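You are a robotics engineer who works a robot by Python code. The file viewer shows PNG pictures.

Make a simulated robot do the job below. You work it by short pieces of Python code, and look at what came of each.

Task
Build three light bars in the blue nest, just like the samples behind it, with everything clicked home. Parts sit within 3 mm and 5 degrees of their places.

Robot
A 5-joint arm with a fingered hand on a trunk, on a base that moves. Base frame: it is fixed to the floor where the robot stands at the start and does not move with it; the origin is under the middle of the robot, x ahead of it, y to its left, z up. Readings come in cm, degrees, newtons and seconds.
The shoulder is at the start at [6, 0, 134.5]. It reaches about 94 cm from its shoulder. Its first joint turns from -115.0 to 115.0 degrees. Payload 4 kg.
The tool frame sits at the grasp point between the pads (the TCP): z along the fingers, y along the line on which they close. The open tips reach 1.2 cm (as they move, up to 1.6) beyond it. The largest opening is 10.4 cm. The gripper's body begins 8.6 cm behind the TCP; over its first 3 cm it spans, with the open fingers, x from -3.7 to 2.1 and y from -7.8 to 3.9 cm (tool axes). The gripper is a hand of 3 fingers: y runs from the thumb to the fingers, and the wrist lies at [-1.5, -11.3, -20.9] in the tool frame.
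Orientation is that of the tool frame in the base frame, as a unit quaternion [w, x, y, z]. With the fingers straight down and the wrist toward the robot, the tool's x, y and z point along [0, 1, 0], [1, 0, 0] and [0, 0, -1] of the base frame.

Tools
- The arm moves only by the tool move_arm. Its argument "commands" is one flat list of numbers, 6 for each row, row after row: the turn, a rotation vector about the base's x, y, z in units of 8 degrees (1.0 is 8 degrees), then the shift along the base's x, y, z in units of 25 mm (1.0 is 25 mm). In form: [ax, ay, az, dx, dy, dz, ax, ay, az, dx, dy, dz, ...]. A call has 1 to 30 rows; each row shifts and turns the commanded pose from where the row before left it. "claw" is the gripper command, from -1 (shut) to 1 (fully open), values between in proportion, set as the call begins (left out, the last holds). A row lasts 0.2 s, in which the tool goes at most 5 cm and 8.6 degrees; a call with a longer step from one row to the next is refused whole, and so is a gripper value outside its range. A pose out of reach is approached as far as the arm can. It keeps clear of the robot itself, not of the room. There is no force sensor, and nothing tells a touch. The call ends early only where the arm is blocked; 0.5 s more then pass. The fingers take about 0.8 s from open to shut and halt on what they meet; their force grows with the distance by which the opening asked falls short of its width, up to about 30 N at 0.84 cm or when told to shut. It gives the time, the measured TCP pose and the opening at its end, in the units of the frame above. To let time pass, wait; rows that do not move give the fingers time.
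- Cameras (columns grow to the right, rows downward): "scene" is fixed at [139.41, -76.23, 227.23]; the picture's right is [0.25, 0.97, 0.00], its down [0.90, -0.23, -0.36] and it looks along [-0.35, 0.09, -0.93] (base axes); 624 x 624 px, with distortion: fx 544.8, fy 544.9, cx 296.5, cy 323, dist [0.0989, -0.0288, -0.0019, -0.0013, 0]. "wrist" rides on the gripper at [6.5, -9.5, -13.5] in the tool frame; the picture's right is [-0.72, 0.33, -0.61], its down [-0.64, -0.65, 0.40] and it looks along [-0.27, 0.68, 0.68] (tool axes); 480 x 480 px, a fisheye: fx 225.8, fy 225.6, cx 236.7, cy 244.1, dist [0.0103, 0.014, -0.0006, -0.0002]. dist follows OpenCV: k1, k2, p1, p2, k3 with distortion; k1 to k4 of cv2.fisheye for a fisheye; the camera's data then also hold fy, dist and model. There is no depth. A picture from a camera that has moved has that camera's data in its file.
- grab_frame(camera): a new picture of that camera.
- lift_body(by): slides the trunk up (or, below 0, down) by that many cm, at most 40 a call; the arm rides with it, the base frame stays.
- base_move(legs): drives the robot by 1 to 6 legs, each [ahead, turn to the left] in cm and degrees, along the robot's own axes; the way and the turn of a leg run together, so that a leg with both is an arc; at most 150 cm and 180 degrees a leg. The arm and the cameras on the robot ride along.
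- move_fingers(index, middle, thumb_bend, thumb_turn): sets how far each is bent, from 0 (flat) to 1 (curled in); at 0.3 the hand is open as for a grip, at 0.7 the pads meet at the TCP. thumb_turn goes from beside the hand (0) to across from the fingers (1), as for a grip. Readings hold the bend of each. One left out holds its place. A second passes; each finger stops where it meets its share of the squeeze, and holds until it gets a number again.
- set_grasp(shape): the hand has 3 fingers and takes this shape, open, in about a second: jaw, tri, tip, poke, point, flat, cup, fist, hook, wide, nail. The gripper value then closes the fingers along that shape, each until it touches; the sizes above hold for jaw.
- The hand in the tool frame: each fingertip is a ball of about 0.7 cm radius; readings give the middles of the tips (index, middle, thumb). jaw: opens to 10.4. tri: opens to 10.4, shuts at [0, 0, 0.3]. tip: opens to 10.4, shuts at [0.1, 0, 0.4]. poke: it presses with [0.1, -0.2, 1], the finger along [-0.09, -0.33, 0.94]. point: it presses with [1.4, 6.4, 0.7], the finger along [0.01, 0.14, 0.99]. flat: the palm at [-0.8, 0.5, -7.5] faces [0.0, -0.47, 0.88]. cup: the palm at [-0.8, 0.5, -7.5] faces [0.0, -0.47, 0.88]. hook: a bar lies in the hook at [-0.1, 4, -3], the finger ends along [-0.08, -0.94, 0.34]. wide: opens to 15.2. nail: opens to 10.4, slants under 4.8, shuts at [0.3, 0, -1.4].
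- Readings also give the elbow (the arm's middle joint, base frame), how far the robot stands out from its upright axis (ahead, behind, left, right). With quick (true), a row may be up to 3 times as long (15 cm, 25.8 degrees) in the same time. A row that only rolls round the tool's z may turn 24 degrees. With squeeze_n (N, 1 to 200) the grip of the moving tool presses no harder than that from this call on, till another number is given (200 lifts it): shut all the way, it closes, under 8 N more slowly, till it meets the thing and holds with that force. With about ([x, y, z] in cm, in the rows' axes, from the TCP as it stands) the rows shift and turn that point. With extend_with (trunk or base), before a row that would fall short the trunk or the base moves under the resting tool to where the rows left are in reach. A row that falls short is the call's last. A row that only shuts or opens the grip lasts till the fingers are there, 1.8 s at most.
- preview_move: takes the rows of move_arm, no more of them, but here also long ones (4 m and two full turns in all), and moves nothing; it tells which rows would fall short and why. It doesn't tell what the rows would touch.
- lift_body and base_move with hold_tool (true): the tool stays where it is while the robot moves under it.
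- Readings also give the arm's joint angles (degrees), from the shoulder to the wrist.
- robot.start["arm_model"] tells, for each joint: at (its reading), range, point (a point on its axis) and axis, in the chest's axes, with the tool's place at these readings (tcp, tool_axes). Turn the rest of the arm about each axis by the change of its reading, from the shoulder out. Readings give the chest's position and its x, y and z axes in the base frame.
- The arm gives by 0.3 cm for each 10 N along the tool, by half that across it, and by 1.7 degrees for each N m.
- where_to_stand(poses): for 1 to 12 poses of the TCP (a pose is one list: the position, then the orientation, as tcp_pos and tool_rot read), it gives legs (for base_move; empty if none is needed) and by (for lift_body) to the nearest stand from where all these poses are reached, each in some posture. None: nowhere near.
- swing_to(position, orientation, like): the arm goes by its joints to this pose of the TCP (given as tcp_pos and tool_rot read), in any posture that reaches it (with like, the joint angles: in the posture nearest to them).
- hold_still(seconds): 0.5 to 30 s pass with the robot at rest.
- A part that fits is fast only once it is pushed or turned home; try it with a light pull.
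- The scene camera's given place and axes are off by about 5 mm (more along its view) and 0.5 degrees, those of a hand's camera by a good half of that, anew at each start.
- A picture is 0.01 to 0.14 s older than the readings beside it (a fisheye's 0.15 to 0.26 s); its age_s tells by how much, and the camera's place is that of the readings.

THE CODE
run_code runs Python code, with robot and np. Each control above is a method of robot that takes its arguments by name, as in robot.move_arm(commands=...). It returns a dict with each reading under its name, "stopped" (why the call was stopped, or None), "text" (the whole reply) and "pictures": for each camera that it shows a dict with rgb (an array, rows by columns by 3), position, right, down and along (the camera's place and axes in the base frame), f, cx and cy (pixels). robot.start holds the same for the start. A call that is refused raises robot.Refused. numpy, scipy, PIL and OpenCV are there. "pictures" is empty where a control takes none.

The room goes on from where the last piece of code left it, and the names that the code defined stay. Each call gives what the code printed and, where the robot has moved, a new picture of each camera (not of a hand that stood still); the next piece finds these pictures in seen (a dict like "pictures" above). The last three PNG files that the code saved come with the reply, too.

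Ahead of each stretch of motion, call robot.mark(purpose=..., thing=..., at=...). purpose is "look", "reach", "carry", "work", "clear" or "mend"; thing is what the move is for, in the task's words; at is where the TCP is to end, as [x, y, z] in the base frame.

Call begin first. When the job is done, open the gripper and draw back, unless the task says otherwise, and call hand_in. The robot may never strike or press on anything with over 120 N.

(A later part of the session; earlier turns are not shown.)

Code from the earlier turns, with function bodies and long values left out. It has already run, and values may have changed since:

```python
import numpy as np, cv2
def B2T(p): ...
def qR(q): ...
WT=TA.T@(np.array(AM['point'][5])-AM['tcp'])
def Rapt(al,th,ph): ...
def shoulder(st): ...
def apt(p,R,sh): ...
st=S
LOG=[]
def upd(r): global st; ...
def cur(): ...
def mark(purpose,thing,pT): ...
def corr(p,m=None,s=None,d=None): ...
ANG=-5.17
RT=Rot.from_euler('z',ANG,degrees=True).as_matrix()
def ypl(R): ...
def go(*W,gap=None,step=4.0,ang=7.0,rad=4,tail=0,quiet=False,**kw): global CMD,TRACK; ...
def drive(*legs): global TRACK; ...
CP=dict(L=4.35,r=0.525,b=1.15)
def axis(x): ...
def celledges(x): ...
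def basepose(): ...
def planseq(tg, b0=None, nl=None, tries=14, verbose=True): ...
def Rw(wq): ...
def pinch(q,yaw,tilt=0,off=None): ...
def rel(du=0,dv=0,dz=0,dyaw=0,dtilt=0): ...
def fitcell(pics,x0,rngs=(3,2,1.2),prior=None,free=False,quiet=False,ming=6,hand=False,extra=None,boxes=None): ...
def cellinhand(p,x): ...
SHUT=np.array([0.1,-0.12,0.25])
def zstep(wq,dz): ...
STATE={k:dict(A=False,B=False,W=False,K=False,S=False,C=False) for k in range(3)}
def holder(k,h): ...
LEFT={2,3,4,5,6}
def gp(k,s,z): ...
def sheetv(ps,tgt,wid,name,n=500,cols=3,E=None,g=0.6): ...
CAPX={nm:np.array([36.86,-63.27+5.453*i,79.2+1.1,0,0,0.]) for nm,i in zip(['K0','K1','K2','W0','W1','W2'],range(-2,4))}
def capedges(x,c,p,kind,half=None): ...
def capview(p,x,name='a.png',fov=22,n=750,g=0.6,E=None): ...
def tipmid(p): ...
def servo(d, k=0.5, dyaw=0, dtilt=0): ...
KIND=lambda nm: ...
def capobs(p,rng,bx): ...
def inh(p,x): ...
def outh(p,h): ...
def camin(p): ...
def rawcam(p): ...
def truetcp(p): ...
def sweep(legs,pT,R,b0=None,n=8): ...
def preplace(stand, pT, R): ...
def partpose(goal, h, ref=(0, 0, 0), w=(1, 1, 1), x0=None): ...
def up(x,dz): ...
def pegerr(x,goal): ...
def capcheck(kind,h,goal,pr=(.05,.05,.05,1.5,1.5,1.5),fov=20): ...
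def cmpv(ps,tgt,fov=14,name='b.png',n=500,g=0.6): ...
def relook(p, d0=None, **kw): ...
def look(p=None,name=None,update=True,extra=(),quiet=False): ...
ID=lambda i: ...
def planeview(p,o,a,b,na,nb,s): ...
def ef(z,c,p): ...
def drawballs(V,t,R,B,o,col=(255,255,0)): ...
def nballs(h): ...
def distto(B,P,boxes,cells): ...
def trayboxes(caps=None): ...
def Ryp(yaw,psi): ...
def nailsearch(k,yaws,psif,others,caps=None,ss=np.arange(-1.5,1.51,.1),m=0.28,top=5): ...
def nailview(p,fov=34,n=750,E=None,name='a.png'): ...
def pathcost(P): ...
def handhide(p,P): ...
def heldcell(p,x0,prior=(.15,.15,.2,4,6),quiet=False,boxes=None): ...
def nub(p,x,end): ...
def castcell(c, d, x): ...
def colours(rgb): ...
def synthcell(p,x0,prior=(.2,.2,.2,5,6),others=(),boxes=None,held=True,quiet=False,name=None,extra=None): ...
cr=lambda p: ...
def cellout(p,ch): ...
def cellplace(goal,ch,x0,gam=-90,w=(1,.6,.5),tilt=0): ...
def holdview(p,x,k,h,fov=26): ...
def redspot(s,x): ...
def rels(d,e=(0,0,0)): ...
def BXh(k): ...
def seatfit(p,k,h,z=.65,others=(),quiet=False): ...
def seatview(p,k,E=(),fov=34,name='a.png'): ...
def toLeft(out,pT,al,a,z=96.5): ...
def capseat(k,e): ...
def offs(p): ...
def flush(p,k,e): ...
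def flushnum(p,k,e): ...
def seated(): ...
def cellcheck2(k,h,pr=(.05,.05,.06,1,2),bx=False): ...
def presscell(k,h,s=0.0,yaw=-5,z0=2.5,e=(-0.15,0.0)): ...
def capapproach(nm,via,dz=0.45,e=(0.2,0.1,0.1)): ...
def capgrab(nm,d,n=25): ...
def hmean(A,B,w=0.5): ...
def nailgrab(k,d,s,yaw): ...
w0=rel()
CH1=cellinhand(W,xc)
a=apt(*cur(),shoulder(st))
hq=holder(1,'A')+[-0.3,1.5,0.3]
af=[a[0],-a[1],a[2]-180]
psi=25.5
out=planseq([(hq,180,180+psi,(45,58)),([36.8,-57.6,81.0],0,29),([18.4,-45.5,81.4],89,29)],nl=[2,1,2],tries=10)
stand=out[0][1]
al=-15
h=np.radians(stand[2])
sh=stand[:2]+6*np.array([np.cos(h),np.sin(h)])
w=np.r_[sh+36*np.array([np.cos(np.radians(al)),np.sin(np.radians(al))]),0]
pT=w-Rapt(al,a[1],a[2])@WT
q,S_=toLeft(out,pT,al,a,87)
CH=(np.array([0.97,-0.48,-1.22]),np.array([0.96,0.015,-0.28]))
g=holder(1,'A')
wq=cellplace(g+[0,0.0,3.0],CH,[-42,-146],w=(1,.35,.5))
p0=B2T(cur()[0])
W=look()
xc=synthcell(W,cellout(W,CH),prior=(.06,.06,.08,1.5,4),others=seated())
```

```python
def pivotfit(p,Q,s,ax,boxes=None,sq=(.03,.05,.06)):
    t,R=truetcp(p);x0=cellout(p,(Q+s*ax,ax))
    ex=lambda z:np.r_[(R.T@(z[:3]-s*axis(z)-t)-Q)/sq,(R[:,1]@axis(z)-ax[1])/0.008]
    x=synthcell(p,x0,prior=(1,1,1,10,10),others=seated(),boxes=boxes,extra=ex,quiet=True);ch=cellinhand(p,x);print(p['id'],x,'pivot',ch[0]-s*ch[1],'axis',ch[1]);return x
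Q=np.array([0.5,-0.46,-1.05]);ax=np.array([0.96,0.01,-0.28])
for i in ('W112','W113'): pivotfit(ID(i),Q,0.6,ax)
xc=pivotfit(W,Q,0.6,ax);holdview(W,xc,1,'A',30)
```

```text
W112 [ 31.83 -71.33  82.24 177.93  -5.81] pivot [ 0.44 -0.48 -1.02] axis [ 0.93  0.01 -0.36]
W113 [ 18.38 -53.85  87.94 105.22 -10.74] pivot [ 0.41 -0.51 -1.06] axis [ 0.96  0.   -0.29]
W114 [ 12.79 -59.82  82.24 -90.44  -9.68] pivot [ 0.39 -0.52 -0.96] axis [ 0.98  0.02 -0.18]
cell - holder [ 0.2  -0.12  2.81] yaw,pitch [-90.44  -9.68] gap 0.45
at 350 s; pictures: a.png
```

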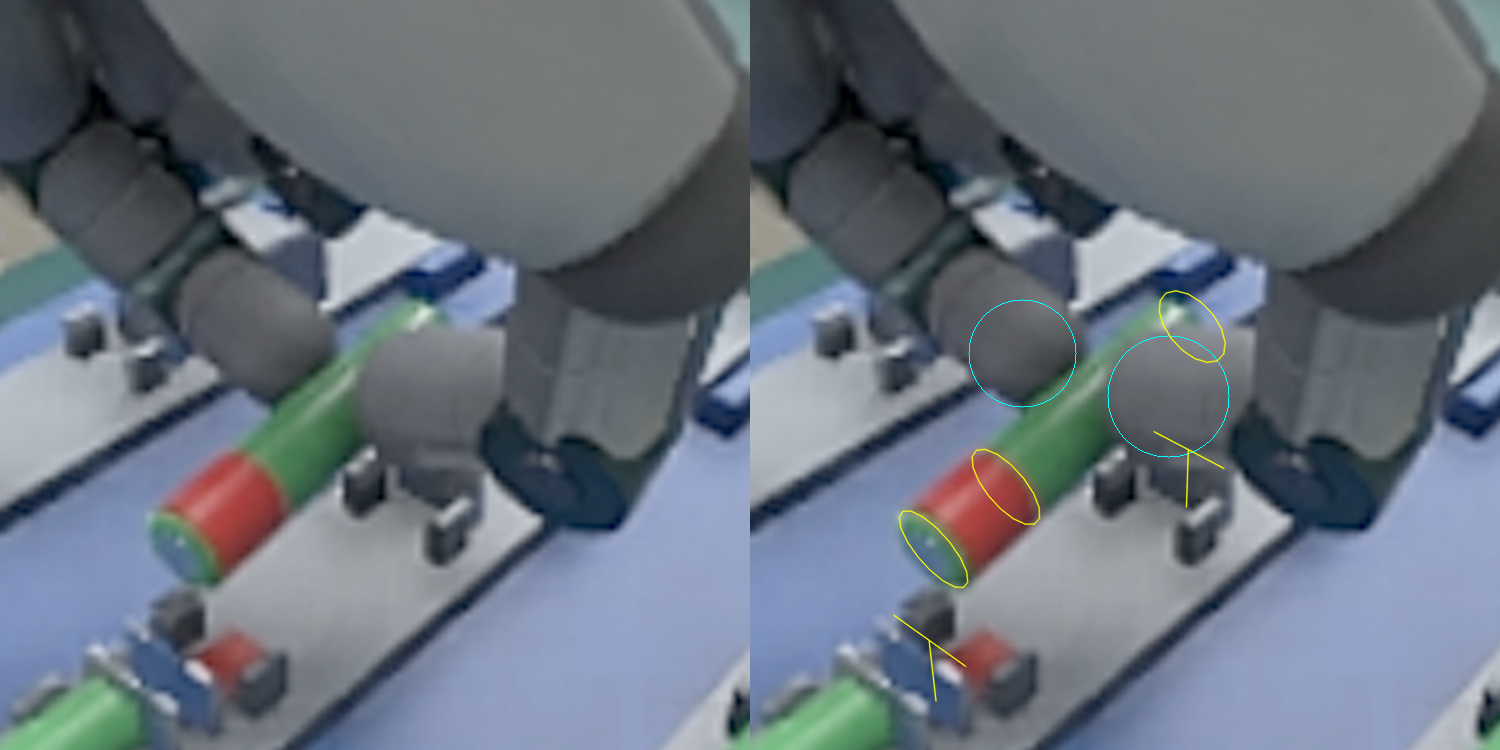

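```python
CH=cellinhand(W,xc);Q=np.array([0.44,-0.48,-1.0]);ax=np.array([0.98,0.015,-0.19])
w1=rel(-0.16,0.17,-0.7);go(w1,zstep(w1,-0.45),step=0.5,rad=0.2,tail=2)
W=look();xc=pivotfit(W,Q,0.6,ax,BXh(1));holdview(W,xc,1,'A',26)
```

```text
t 351.4 tcp [ 12.02 -58.31  80.55] yaw,tilt,lean [-179.62   -1.06  -19.69] gap 0.45 rows 6 err [ 0.03 -0.13  0.1 ] rot [ 0.17 -0.21  0.02]
W115 d [-0.01 -0.33  0.05 -0.03  0.03  0.06] sd [0.   0.01 0.01] holes 5 mad 0.10 bases [[6.81, -60.58, -0.21], [12.58, -60.56, 0.01], [18.42, -60.6, 0.03]]
   true tcp [ 12.06 -58.41  80.48] true-aim [ 0.08 -0.23  0.03] ypl [-179.57   -0.94  -19.82]
W115 [ 12.52 -59.63  81.1  -91.01 -10.11] pivot [ 0.36 -0.47 -0.89] axis [ 0.99  0.03 -0.17]
cell - holder [-0.07  0.1   1.67] yaw,pitch [-91.01 -10.11] gap 0.45
at 351 s; pictures: scene, wrist, a.png
```

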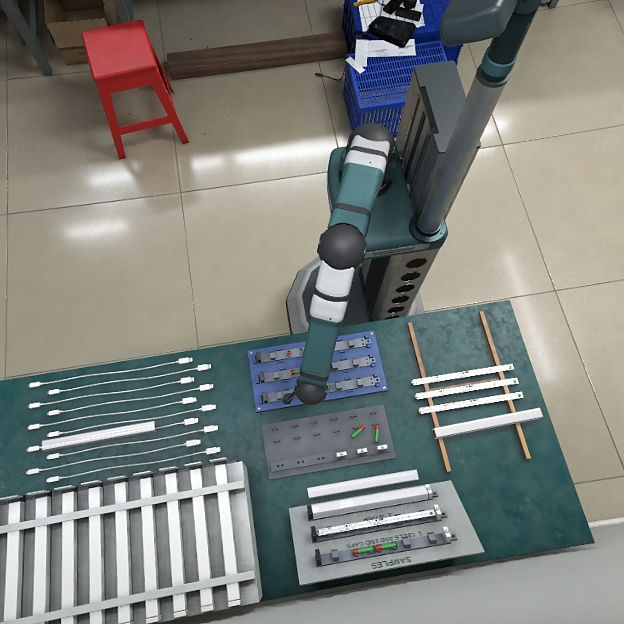

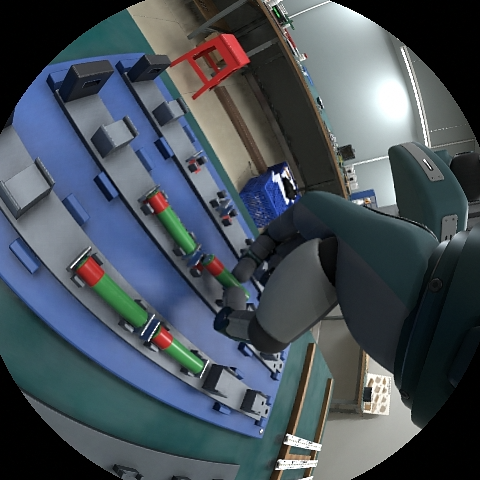

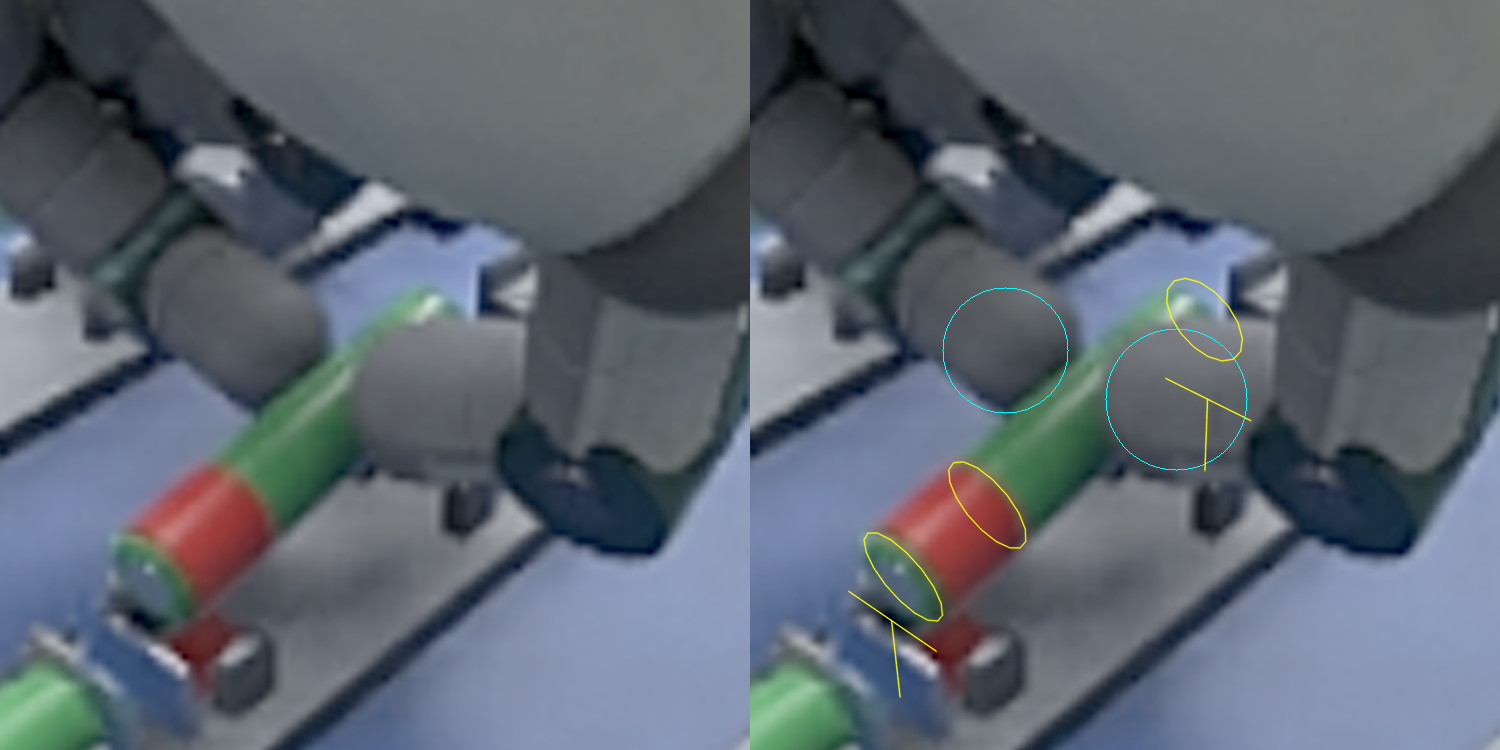

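```python
go(rel(0.0,-0.03,-0.85),step=0.35,tail=2)
W=look();t,R=truetcp(W);xc=synthcell(W,cellout(W,CH),prior=(.06,.06,.1,1.5,5),others=seated(),boxes=BXh(1));holdview(W,xc,1,'A',26)
```

```text
t 353.1 tcp [ 12.03 -58.27  79.73] yaw,tilt,lean [-179.61   -0.98  -19.77] gap 0.45 rows 6 err [ 0.05 -0.06  0.13] rot [ 0.2  -0.13  0.03]
W116 d [ 0.03 -0.27  0.01 -0.03  0.01  0.05] sd [0.   0.01 0.01] holes 4 mad 0.11 bases [[6.81, -60.59, -0.19], [12.59, -60.58, 0.02], [18.42, -60.6, 0.02]]
   true tcp [ 12.09 -58.35  79.72] true-aim [ 0.1  -0.15  0.11] ypl [-179.54   -0.97  -19.73]
cell [ 12.46 -59.58  80.32 -93.76 -10.09] sd [0.03 0.03 0.03 0.79 0.9 ]
cell - holder [-0.13  0.16  0.89] yaw,pitch [-93.76 -10.09] gap 0.45
at 353 s; pictures: scene, wrist, a.png
```

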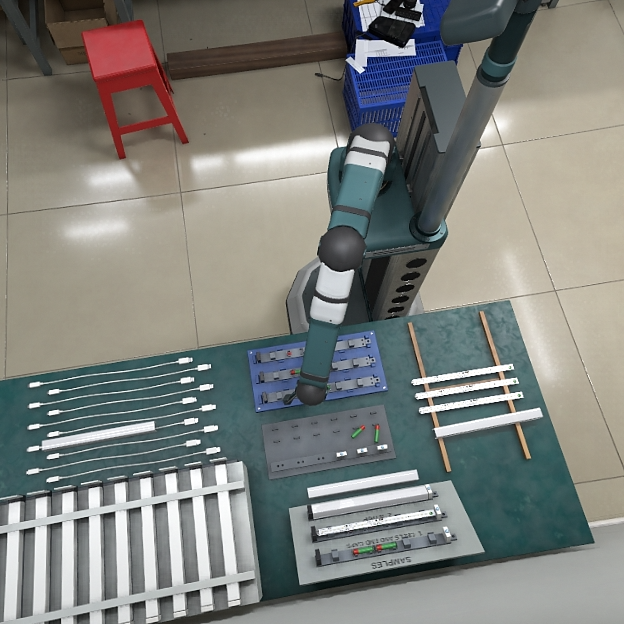

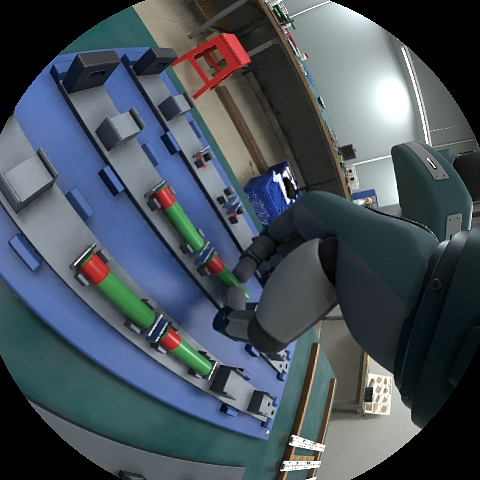

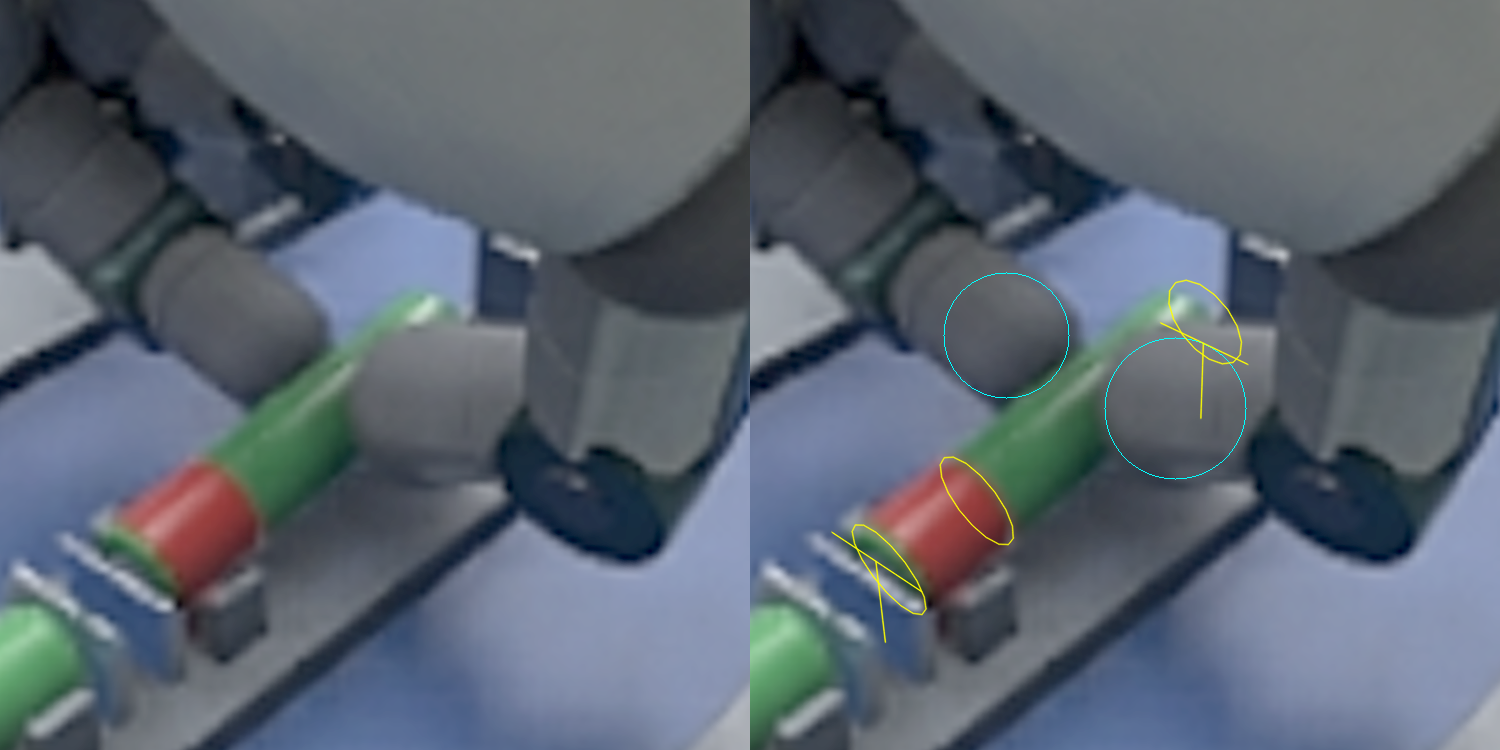

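```python
import inspect
names=['mark','drive','holdleg','go','grip','flat','pinch','rel','servo','zstep','Rw','ypl','thph','Rapt','apt','ik','planseq','sweep','preplace','toLeft','snap','look','truetcp','offs','tipmid','corr','view','planeview','orthoT','sheetv','cmpv','draw','box','posed','xR','boxof','onp','tri','gam','fitmodel','boxedges','findedges','handhide','inh','outh','hmean','partpose','up','capfit','capview','capcheck','pegerr','capseat','capapproach','capgrab','flush','flushnum','nballs','nailsearch','nailview','nailgrab','synthcell','pivotfit','cellout','cellinhand','cellplace','cellcheck2','holdview','seated','seatfit','seatview','presscell','BXh','gp','holder','cur','shoulder','basepose','cmdpos','upd','show','ID']
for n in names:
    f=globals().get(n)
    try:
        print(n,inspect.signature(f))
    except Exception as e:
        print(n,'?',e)
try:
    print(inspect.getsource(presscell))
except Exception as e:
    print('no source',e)
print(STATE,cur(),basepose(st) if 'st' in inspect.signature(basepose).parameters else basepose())
```

```text
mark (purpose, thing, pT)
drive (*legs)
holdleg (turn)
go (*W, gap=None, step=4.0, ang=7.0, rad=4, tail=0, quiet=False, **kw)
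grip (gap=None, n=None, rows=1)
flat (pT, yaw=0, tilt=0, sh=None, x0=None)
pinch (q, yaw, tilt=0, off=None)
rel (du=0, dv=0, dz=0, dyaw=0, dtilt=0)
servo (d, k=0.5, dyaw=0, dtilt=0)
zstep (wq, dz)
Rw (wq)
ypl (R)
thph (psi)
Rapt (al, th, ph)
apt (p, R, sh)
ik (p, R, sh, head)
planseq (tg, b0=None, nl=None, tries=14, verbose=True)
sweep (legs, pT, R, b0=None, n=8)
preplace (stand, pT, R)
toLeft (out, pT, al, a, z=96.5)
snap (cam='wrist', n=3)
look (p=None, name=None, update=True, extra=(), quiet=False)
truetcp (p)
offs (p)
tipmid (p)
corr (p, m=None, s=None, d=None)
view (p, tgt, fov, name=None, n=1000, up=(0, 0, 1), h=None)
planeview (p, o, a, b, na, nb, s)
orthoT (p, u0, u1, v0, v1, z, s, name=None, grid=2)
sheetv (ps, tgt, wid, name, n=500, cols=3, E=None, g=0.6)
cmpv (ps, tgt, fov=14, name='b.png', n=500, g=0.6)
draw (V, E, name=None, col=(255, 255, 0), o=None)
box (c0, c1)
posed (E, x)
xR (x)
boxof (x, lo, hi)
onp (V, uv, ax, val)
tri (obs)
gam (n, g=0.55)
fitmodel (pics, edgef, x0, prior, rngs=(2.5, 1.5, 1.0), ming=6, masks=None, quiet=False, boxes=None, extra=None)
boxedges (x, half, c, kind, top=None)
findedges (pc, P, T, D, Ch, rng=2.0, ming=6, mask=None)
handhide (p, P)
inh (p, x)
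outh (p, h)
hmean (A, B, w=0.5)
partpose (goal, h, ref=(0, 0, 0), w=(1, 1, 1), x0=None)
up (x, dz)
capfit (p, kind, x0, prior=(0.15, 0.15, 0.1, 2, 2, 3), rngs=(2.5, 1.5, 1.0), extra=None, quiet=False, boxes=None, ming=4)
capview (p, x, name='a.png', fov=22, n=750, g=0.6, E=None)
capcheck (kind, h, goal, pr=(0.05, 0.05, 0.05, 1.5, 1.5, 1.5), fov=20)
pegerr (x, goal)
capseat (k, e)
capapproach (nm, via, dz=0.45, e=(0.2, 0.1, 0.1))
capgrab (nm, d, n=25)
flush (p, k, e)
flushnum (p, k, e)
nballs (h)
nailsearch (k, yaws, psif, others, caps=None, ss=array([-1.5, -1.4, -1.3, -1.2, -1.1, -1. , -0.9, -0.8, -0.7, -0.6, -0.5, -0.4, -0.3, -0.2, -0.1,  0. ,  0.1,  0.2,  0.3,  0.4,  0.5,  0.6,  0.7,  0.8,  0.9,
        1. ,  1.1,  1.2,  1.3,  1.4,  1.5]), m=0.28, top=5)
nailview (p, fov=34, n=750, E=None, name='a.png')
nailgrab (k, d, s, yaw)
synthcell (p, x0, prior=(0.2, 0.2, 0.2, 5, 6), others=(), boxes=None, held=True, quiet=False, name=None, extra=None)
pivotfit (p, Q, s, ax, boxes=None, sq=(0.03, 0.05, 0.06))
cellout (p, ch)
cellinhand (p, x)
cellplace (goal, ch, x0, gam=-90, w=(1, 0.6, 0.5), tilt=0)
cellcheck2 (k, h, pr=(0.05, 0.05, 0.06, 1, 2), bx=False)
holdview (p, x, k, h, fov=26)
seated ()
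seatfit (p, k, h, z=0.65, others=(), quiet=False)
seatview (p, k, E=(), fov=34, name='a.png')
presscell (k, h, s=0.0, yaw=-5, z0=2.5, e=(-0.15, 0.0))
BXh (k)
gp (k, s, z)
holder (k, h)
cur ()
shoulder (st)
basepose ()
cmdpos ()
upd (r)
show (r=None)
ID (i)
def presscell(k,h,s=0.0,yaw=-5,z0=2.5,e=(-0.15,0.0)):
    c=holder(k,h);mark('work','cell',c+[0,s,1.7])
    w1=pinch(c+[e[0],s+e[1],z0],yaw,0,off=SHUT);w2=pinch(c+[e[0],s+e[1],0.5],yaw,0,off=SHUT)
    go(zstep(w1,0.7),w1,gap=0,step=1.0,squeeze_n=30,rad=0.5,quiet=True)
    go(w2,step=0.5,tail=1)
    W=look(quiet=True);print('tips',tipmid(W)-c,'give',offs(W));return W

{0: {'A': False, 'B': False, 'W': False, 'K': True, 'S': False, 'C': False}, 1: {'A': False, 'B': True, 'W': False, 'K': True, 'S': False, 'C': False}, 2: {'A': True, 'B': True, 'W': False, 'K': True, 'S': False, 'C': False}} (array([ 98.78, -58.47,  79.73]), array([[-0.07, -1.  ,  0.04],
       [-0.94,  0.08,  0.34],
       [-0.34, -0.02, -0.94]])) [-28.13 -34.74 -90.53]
at 353 s; pictures: none, as the robot has not moved
```

```python
c=holder(1,'A')
mark('clear','cell',B2T(cur()[0])+[0,0,4.3])
go(rel(0,0,0.05),gap=1.5,squeeze_n=30,tail=1)
go(rel(0,0,4.3),step=1.5)
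upd(robot.set_grasp(shape='tip'))
STATE[1]['A']=True
W=look();x=seatfit(W,1,'A',z=0.9);x2=seatfit(W,1,'B',z=0.55);seatview(W,1,E=[x,x2]);print(st['fingertips'],tipmid(W)-c)
```

```text
t 354.3 tcp [ 11.99 -58.24  79.61] yaw,tilt,lean [-179.48   -1.17  -19.77] gap 1.58 rows 2 err [-0.   -0.03 -0.05] rot [ 0.2  -0.31  0.16]
t 355.9 tcp [ 11.95 -58.24  83.93] yaw,tilt,lean [-179.61   -0.98  -19.77] gap 1.57 rows 4 err [-0.04 -0.04 -0.03] rot [ 0.21 -0.13  0.03]
W117 d [-0.04 -0.25 -0.08 -0.09  0.01  0.13] sd [0.01 0.01 0.01] holes 5 mad 0.10 bases [[6.8, -60.58, -0.2], [12.58, -60.6, -0.02], [18.42, -60.59, 0.02]]
   true tcp [ 12.04 -58.4   84.  ] true-aim [ 0.05 -0.21  0.04] ypl [-179.59   -0.99  -19.78]
1 A off [-0.07 -0.05  0.97] yaw -86.4  red end 0.85 green end 1.09
1 B off [ 0.04 -0.01  0.73] yaw -92.5  red end 0.65 green end 0.81
[[0.08, 5.57, 0.35], [-0.92, -0.41, -4.79], [0.07, -5.79, 0.18]] [-0.44  1.37  4.29]
at 365 s; pictures: scene, wrist, a.png
```

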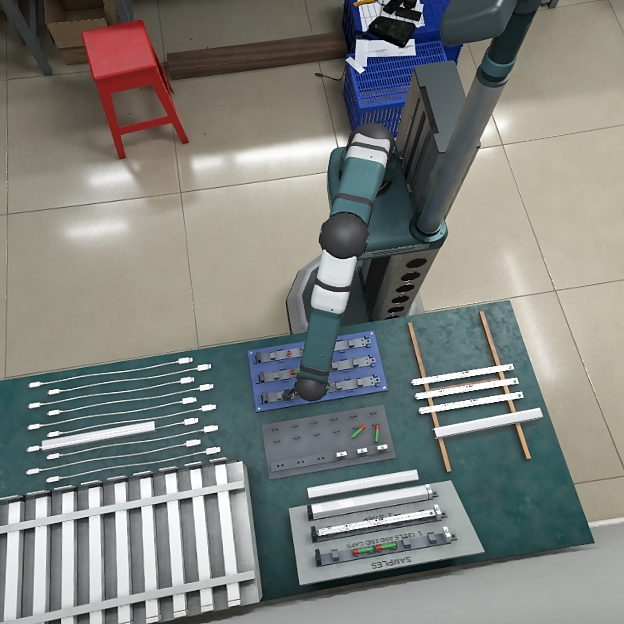

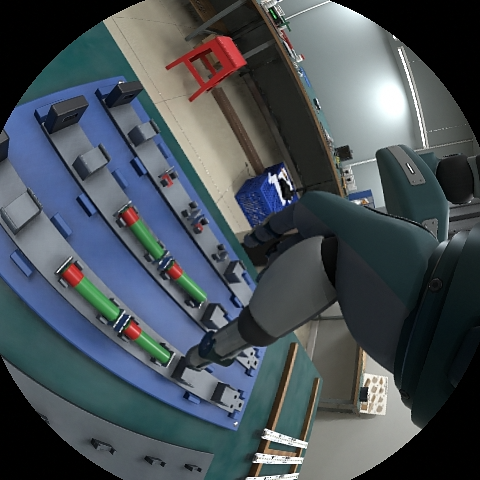

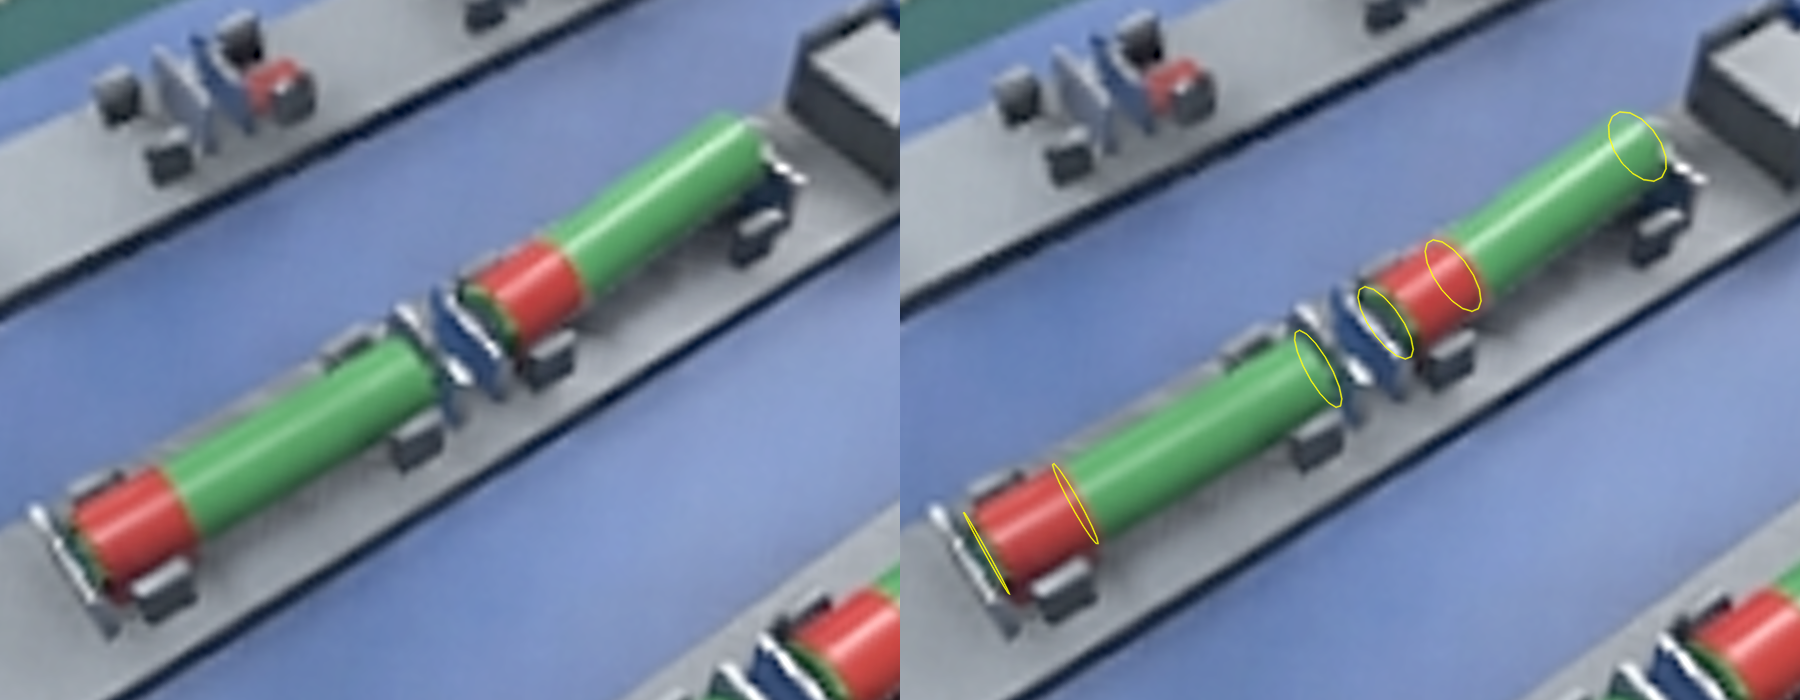

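```python
for k,h in((2,'A'),(2,'B'),(1,'B')): seatfit(W,k,h,z=0.55)
print([ (p['id'],round(p['st']['clock'])) for p in LOG[-24:]] if isinstance(LOG,list) else list(LOG)[-10:])
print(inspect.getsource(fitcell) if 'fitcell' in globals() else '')
```

```text
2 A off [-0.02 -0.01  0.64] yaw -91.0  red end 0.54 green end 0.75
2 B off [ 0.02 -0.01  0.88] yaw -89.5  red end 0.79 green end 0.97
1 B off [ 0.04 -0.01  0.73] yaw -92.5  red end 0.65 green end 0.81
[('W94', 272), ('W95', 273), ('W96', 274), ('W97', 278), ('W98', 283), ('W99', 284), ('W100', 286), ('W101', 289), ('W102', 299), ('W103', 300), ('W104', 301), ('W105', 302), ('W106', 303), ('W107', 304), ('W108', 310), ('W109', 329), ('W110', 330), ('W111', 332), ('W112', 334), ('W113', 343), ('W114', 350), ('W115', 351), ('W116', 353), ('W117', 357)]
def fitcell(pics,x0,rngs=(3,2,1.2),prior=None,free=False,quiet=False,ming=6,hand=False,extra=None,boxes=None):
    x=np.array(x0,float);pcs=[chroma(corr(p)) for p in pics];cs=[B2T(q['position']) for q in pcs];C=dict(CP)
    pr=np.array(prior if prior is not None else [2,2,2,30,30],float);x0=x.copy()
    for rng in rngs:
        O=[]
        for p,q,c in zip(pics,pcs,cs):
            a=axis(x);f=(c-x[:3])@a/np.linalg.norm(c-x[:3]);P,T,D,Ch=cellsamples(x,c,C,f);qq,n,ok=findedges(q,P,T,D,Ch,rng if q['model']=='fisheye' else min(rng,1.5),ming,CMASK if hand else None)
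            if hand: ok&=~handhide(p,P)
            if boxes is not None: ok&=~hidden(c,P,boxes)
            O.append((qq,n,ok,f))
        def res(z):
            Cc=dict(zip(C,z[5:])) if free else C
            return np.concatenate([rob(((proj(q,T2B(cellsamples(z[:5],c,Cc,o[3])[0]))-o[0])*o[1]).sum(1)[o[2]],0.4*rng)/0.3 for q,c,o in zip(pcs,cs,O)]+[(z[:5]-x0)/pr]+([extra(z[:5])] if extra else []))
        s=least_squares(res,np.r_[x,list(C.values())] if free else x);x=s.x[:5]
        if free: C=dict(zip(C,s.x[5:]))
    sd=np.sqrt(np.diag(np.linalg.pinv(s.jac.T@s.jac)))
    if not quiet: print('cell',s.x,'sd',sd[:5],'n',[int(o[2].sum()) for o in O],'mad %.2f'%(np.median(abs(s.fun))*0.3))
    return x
at 365 s; pictures: none, as the robot has not moved
```

```python
for k,h in((2,'A'),(2,'B'),(1,'B')):
    c=holder(k,h)
    for ids in (['W108'],['W117'],['W114'],['W108','W117'],['W108','W114','W116']):
        x=fitcell([ID(i) for i in ids],np.r_[c+[0,0,.6],-90,0],prior=(.15,.15,.3,2,6),rngs=(3,2,1.2),boxes=BXh(k),hand=True,quiet=True)
        print(k,h,ids,x[:3]-c,'yaw %.1f red %.2f green %.2f'%(x[3],x[2]-c[2]+2.1*axis(x)[2],x[2]-c[2]-2.1*axis(x)[2]))
for i in ('W108','W114','W117'): print(i,B2T(corr(ID(i))['position']))
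print(CP)
E=np.concatenate([celledges(np.r_[holder(2,h)+[0,0,.52],-90,0]) for h in 'AB'])
sheetv([ID('W108'),ID('W114'),ID('W117')],holder(2,'A')+[0,-2.7,.6],11,'b.png',n=660,E=E)
```

```text
2 A ['W108'] [-0.   -0.07  0.59] yaw -88.9 red 0.63 green 0.55
2 A ['W117'] [-0.02 -0.02  0.65] yaw -91.0 red 0.55 green 0.76
2 A ['W114'] [-0.03  0.04  0.57] yaw -90.8 red 0.47 green 0.67
2 A ['W108', 'W117'] [-0.04  0.04  0.57] yaw -91.0 red 0.44 green 0.69
2 A ['W108', 'W114', 'W116'] [-0.05  0.04  0.56] yaw -91.0 red 0.47 green 0.65
2 B ['W108'] [-0.01 -0.06  0.58] yaw -89.3 red 0.56 green 0.59
2 B ['W117'] [ 0.03 -0.03  0.93] yaw -89.4 red 0.86 green 0.99
2 B ['W114'] [ 0.03 -0.04  0.83] yaw -88.5 red 0.85 green 0.81
2 B ['W108', 'W117'] [-0.03  0.05  0.61] yaw -89.5 red 0.45 green 0.77
2 B ['W108', 'W114', 'W116'] [-0.03  0.02  0.61] yaw -89.1 red 0.55 green 0.66
1 B ['W108'] [-0.03 -0.06  0.57] yaw -92.4 red 0.57 green 0.57
1 B ['W117'] [ 0.12 -0.05  0.86] yaw -91.8 red 0.82 green 0.90
1 B ['W114'] [ 0.12 -0.03  0.79] yaw -90.7 red 0.78 green 0.80
1 B ['W108', 'W117'] [-0.03  0.01  0.59] yaw -92.4 red 0.52 green 0.66
1 B ['W108', 'W114', 'W116'] [-0.02  0.02  0.6 ] yaw -92.5 red 0.51 green 0.68
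W108 [  6.44 -92.13  95.32]
W114 [ 21.62 -68.97  91.93]
W117 [ 21.37 -68.83  94.38]
{'L': 4.35, 'r': 0.52, 'b': 1.1}
at 365 s; pictures: b.png
```

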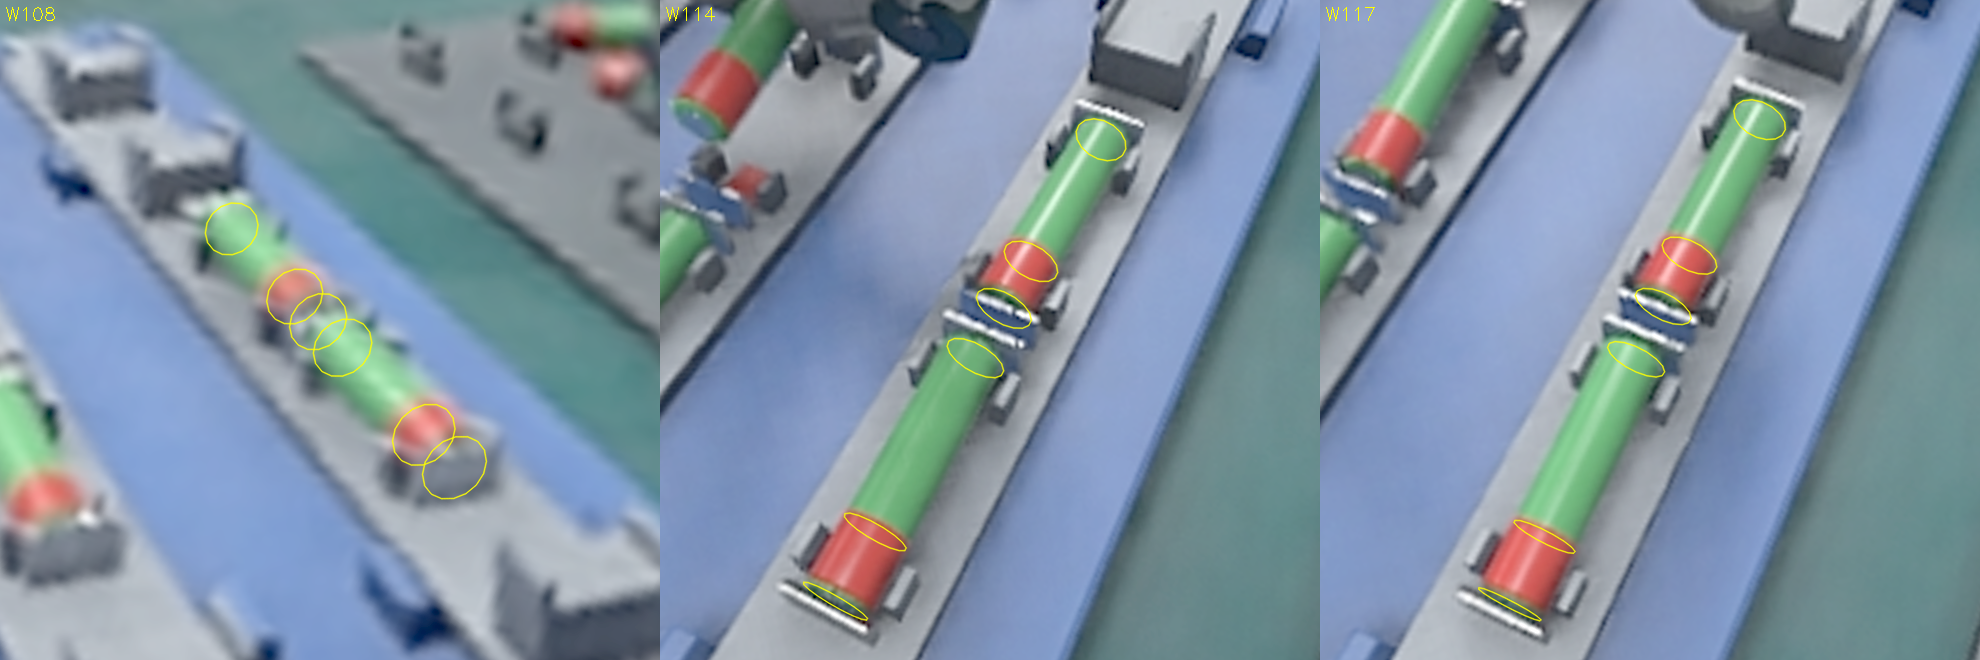

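```python
for p in LOG[-45:]:
    if not p['id'].startswith('W'): continue
    try:
        t=tipmid(p);f=np.array(p['st']['fingertips'])
        if 80.2<t[2]<81.6 and t[0]<20 and p['st']['finger_gap']<0.4:
            print(p['id'],t,'meas tcp',B2T(np.array(p['st']['tcp_pos'])),'true',truetcp(p)[0],ypl(qR(p['st']['tool_rot'])),f[0],f[2])
    except Exception as e: print(p['id'],e)
print([holder(k,h) for k in (1,2) for h in 'AB'])
c=holder(1,'A')
for yaw in (180,175,170):
    w=pinch(c+[-0.1,0.5,2.5],yaw,0,off=SHUT);print(yaw,np.round(w,2),ypl(RT@Rw(w)))
```

```text
W75 [ 18.44 -60.13  80.8 ] meas tcp [ 18.58 -60.18  81.2 ] true [ 18.67 -60.04  81.19] [ -4.07   0.51 -22.37] [0.27 0.18 0.42] [-0.16 -0.63  0.37]
W76 [ 18.46 -64.92  81.  ] meas tcp [ 18.54 -64.85  81.09] true [ 18.7  -64.74  81.18] [ -5.93   0.52 -24.65] [ 0.14 -0.08  0.29] [-0.38 -0.38  0.2 ]
W98 [ 12.6  -65.1   80.83] meas tcp [ 12.76 -65.11  81.18] true [ 12.91 -64.97  81.13] [ -4.96   0.51 -20.4 ] [0.17 0.14 0.44] [-0.27 -0.74  0.22]
[array([ 12.59, -59.77,  79.43]), array([ 12.59, -65.2 ,  79.43]), array([ 18.42, -59.78,  79.43]), array([ 18.42, -65.21,  79.43])]
180 [  12.37  -59.26   82.2   -41.66 -147.9 ] [180.     0.   -20.68]
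175 [  12.37  -59.23   82.2   -39.66 -155.38] [175.     0.   -15.42]
170 [  12.38  -59.2    82.19  -38.29 -162.66] [170.     0.   -10.64]
at 365 s; pictures: none, as the robot has not moved
```

```python
W=presscell(1,'A',s=0.3,yaw=177,e=(-0.1,0.2))
print(st['fingertips'])
x=seatfit(W,1,'A',z=0.6);seatview(W,1,E=[x])
```

```text
t 376.9 tcp [ 12.22 -59.42  81.1 ] yaw,tilt,lean [177.09  -0.21 -17.79] gap 0.0 rows 6 err [-0.14 -0.18  0.9 ] rot [ 0.33 -0.23  0.11]
tips [-0.1   0.49  1.36] give [-0.01 -0.14  0.94]
[[0.17, 0.34, 0.44], [-0.79, -0.27, -5.15], [-0.26, -0.57, 0.31]]
1 A off [ 0.   -0.    0.61] yaw -89.4  red end 0.44 green end 0.77
at 377 s; pictures: scene, wrist, a.png
```

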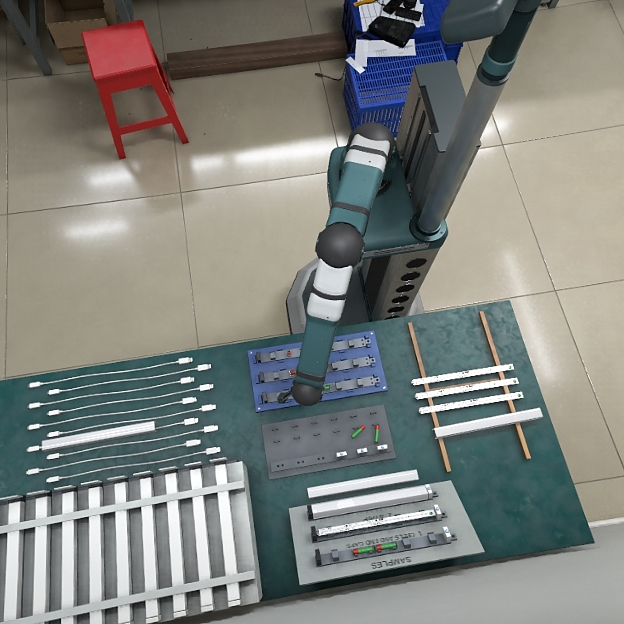

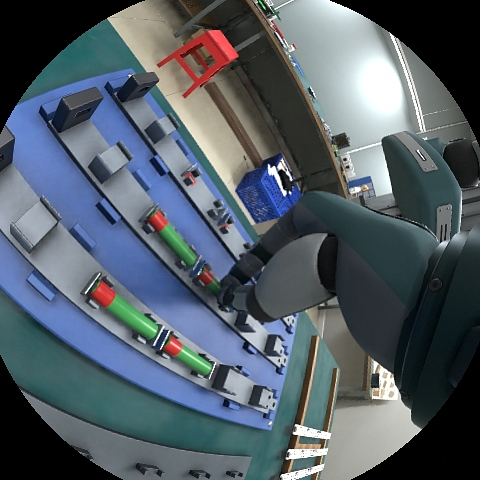

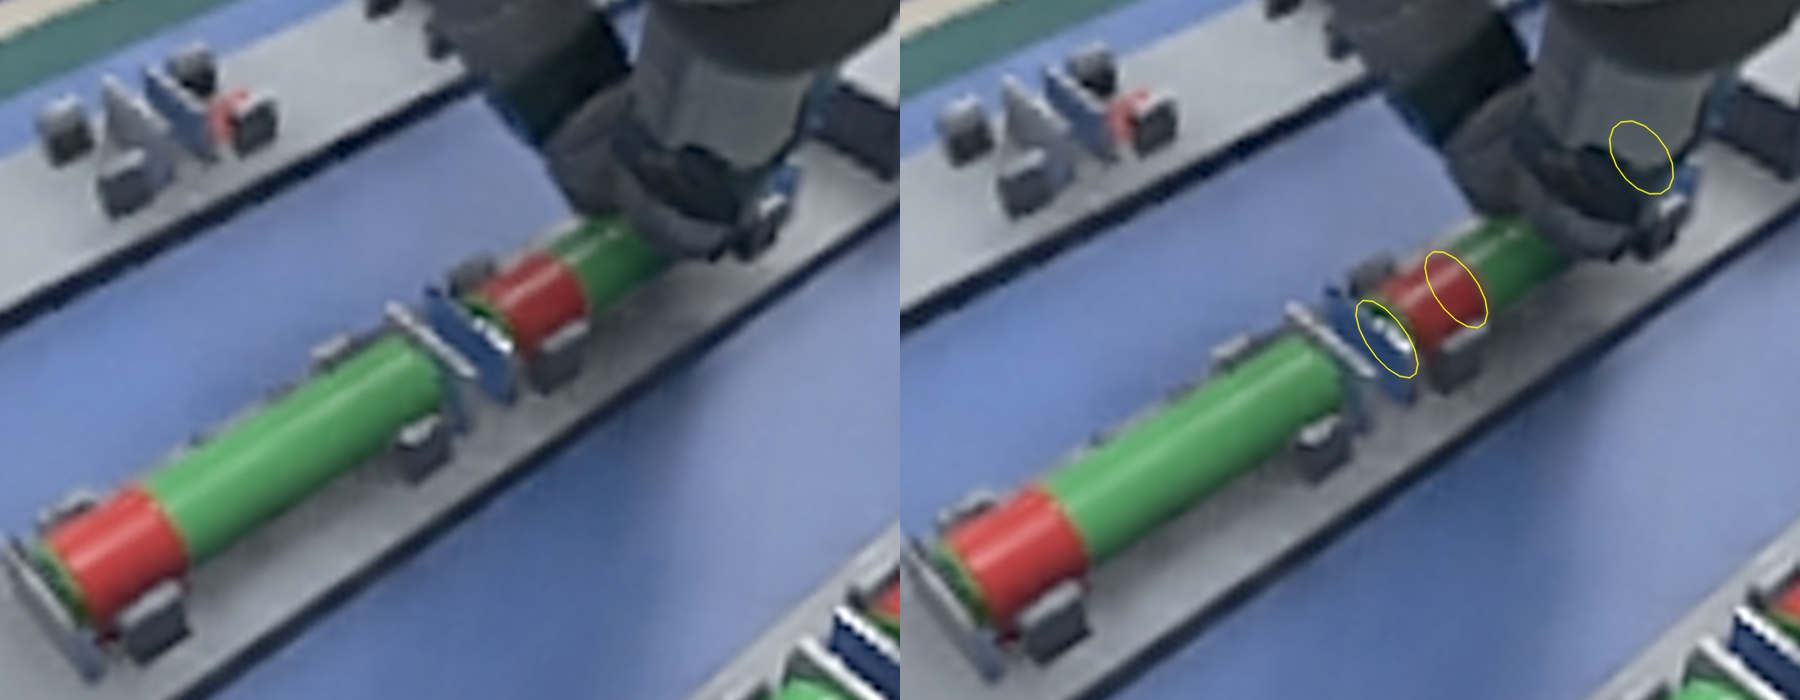

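```python
mark('clear','cell',B2T(cur()[0])+[0,0,6.5])
go(rel(0,0,7.4),step=2.5,tail=1)
W=look();x=seatfit(W,1,'A',z=0.6);x2=seatfit(W,1,'B',z=0.6);seatview(W,1,E=[x,x2])
print(planseq.__doc__)
for psi in (27,29,31):
    print('psi',psi)
    out=planseq([(CAPX['W0'][:3]+[0,0,.7],0,psi),(capseat(2,'W')[:3]+[0,0,.7],88,psi),(gp(6,-0.5,80.9),90,31),(holder(0,'B')+[0,0,2],180,31)],nl=[1,2,1,2])
```

```text
t 378.7 tcp [ 12.44 -59.28  87.69] yaw,tilt,lean [177.19  -0.07 -17.79] gap 0.0 rows 5 err [0.07 0.01 0.1 ] rot [ 0.07 -0.07  0.2 ]
W119 d [ 0.06 -0.18  0.11  0.01 -0.08 -0.  ] sd [0.01 0.02 0.01] holes 0 mad 0.12 bases [[6.78, -60.68, -0.16], [12.64, -60.64, 0.13], [18.43, -60.58, -0.03]]
   true tcp [ 12.58 -59.36  87.75] true-aim [ 0.21 -0.08  0.16] ypl [177.2   -0.14 -17.68]
1 A off [0.02 0.04 0.57] yaw -89.9  red end 0.42 green end 0.72
1 B off [0.08 0.04 0.77] yaw -93.1  red end 0.57 green end 0.98
None
psi 27
cost 10064.6
  legs [[-16.6, -1.4]] stand [-27.71 -18.15 -91.97] al -27 off 0.17 s 59.9 q 65 pen 0.03
  legs [[64.0, -3.4], [26.7, 52.2]] stand [ -22.63 -106.15  -43.09] al 61 off 0.03 s 61.2 q 104 pen 0.00
  legs [[9.9, 31.1]] stand [ -13.94 -110.68  -12.  ] al 59 off -1.05 s 62.8 q 71 pen 4.83
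  legs [[-1.6, 75.0], [34.1, -25.0]] stand [  6.22 -85.2   38.05] al 149 off -10.66 s -2.0 q 111 pen 2230.83
psi 29
cost 10073.6
  legs [[-19.9, 4.9]] stand [-28.75 -14.85 -85.6 ] al -29 off 0.18 s 61.4 q 57 pen 0.07
  legs [[62.3, -16.7], [30.2, 57.1]] stand [ -24.87 -104.61  -45.12] al 59 off 0.04 s 60.8 q 104 pen 0.00
  legs [[12.7, 32.6]] stand [ -13.93 -110.63  -12.51] al 59 off -1.05 s 62.8 q 72 pen 4.86
  legs [[-1.8, 75.1], [34.3, -24.5]] stand [  6.22 -85.2   38.05] al 149 off -10.66 s -2.0 q 111 pen 2230.82
psi 31
cost 10086.1
  legs [[-23.0, 6.0]] stand [-29.06 -11.79 -84.56] al -31 off 0.45 s 62.7 q 54 pen 1.02
  legs [[62.2, -20.6], [31.7, 58.0]] stand [ -27.05 -102.97  -47.15] al 57 off 0.04 s 60.4 q 104 pen 0.01
  legs [[15.4, 34.2]] stand [ -13.93 -110.57  -12.98] al 59 off -1.06 s 62.8 q 72 pen 4.89
  legs [[-2.1, 75.1], [34.4, -24.1]] stand [  6.22 -85.2   38.05] al 149 off -10.66 s -2.0 q 111 pen 2230.81
at 380 s; pictures: scene, wrist, a.png
```

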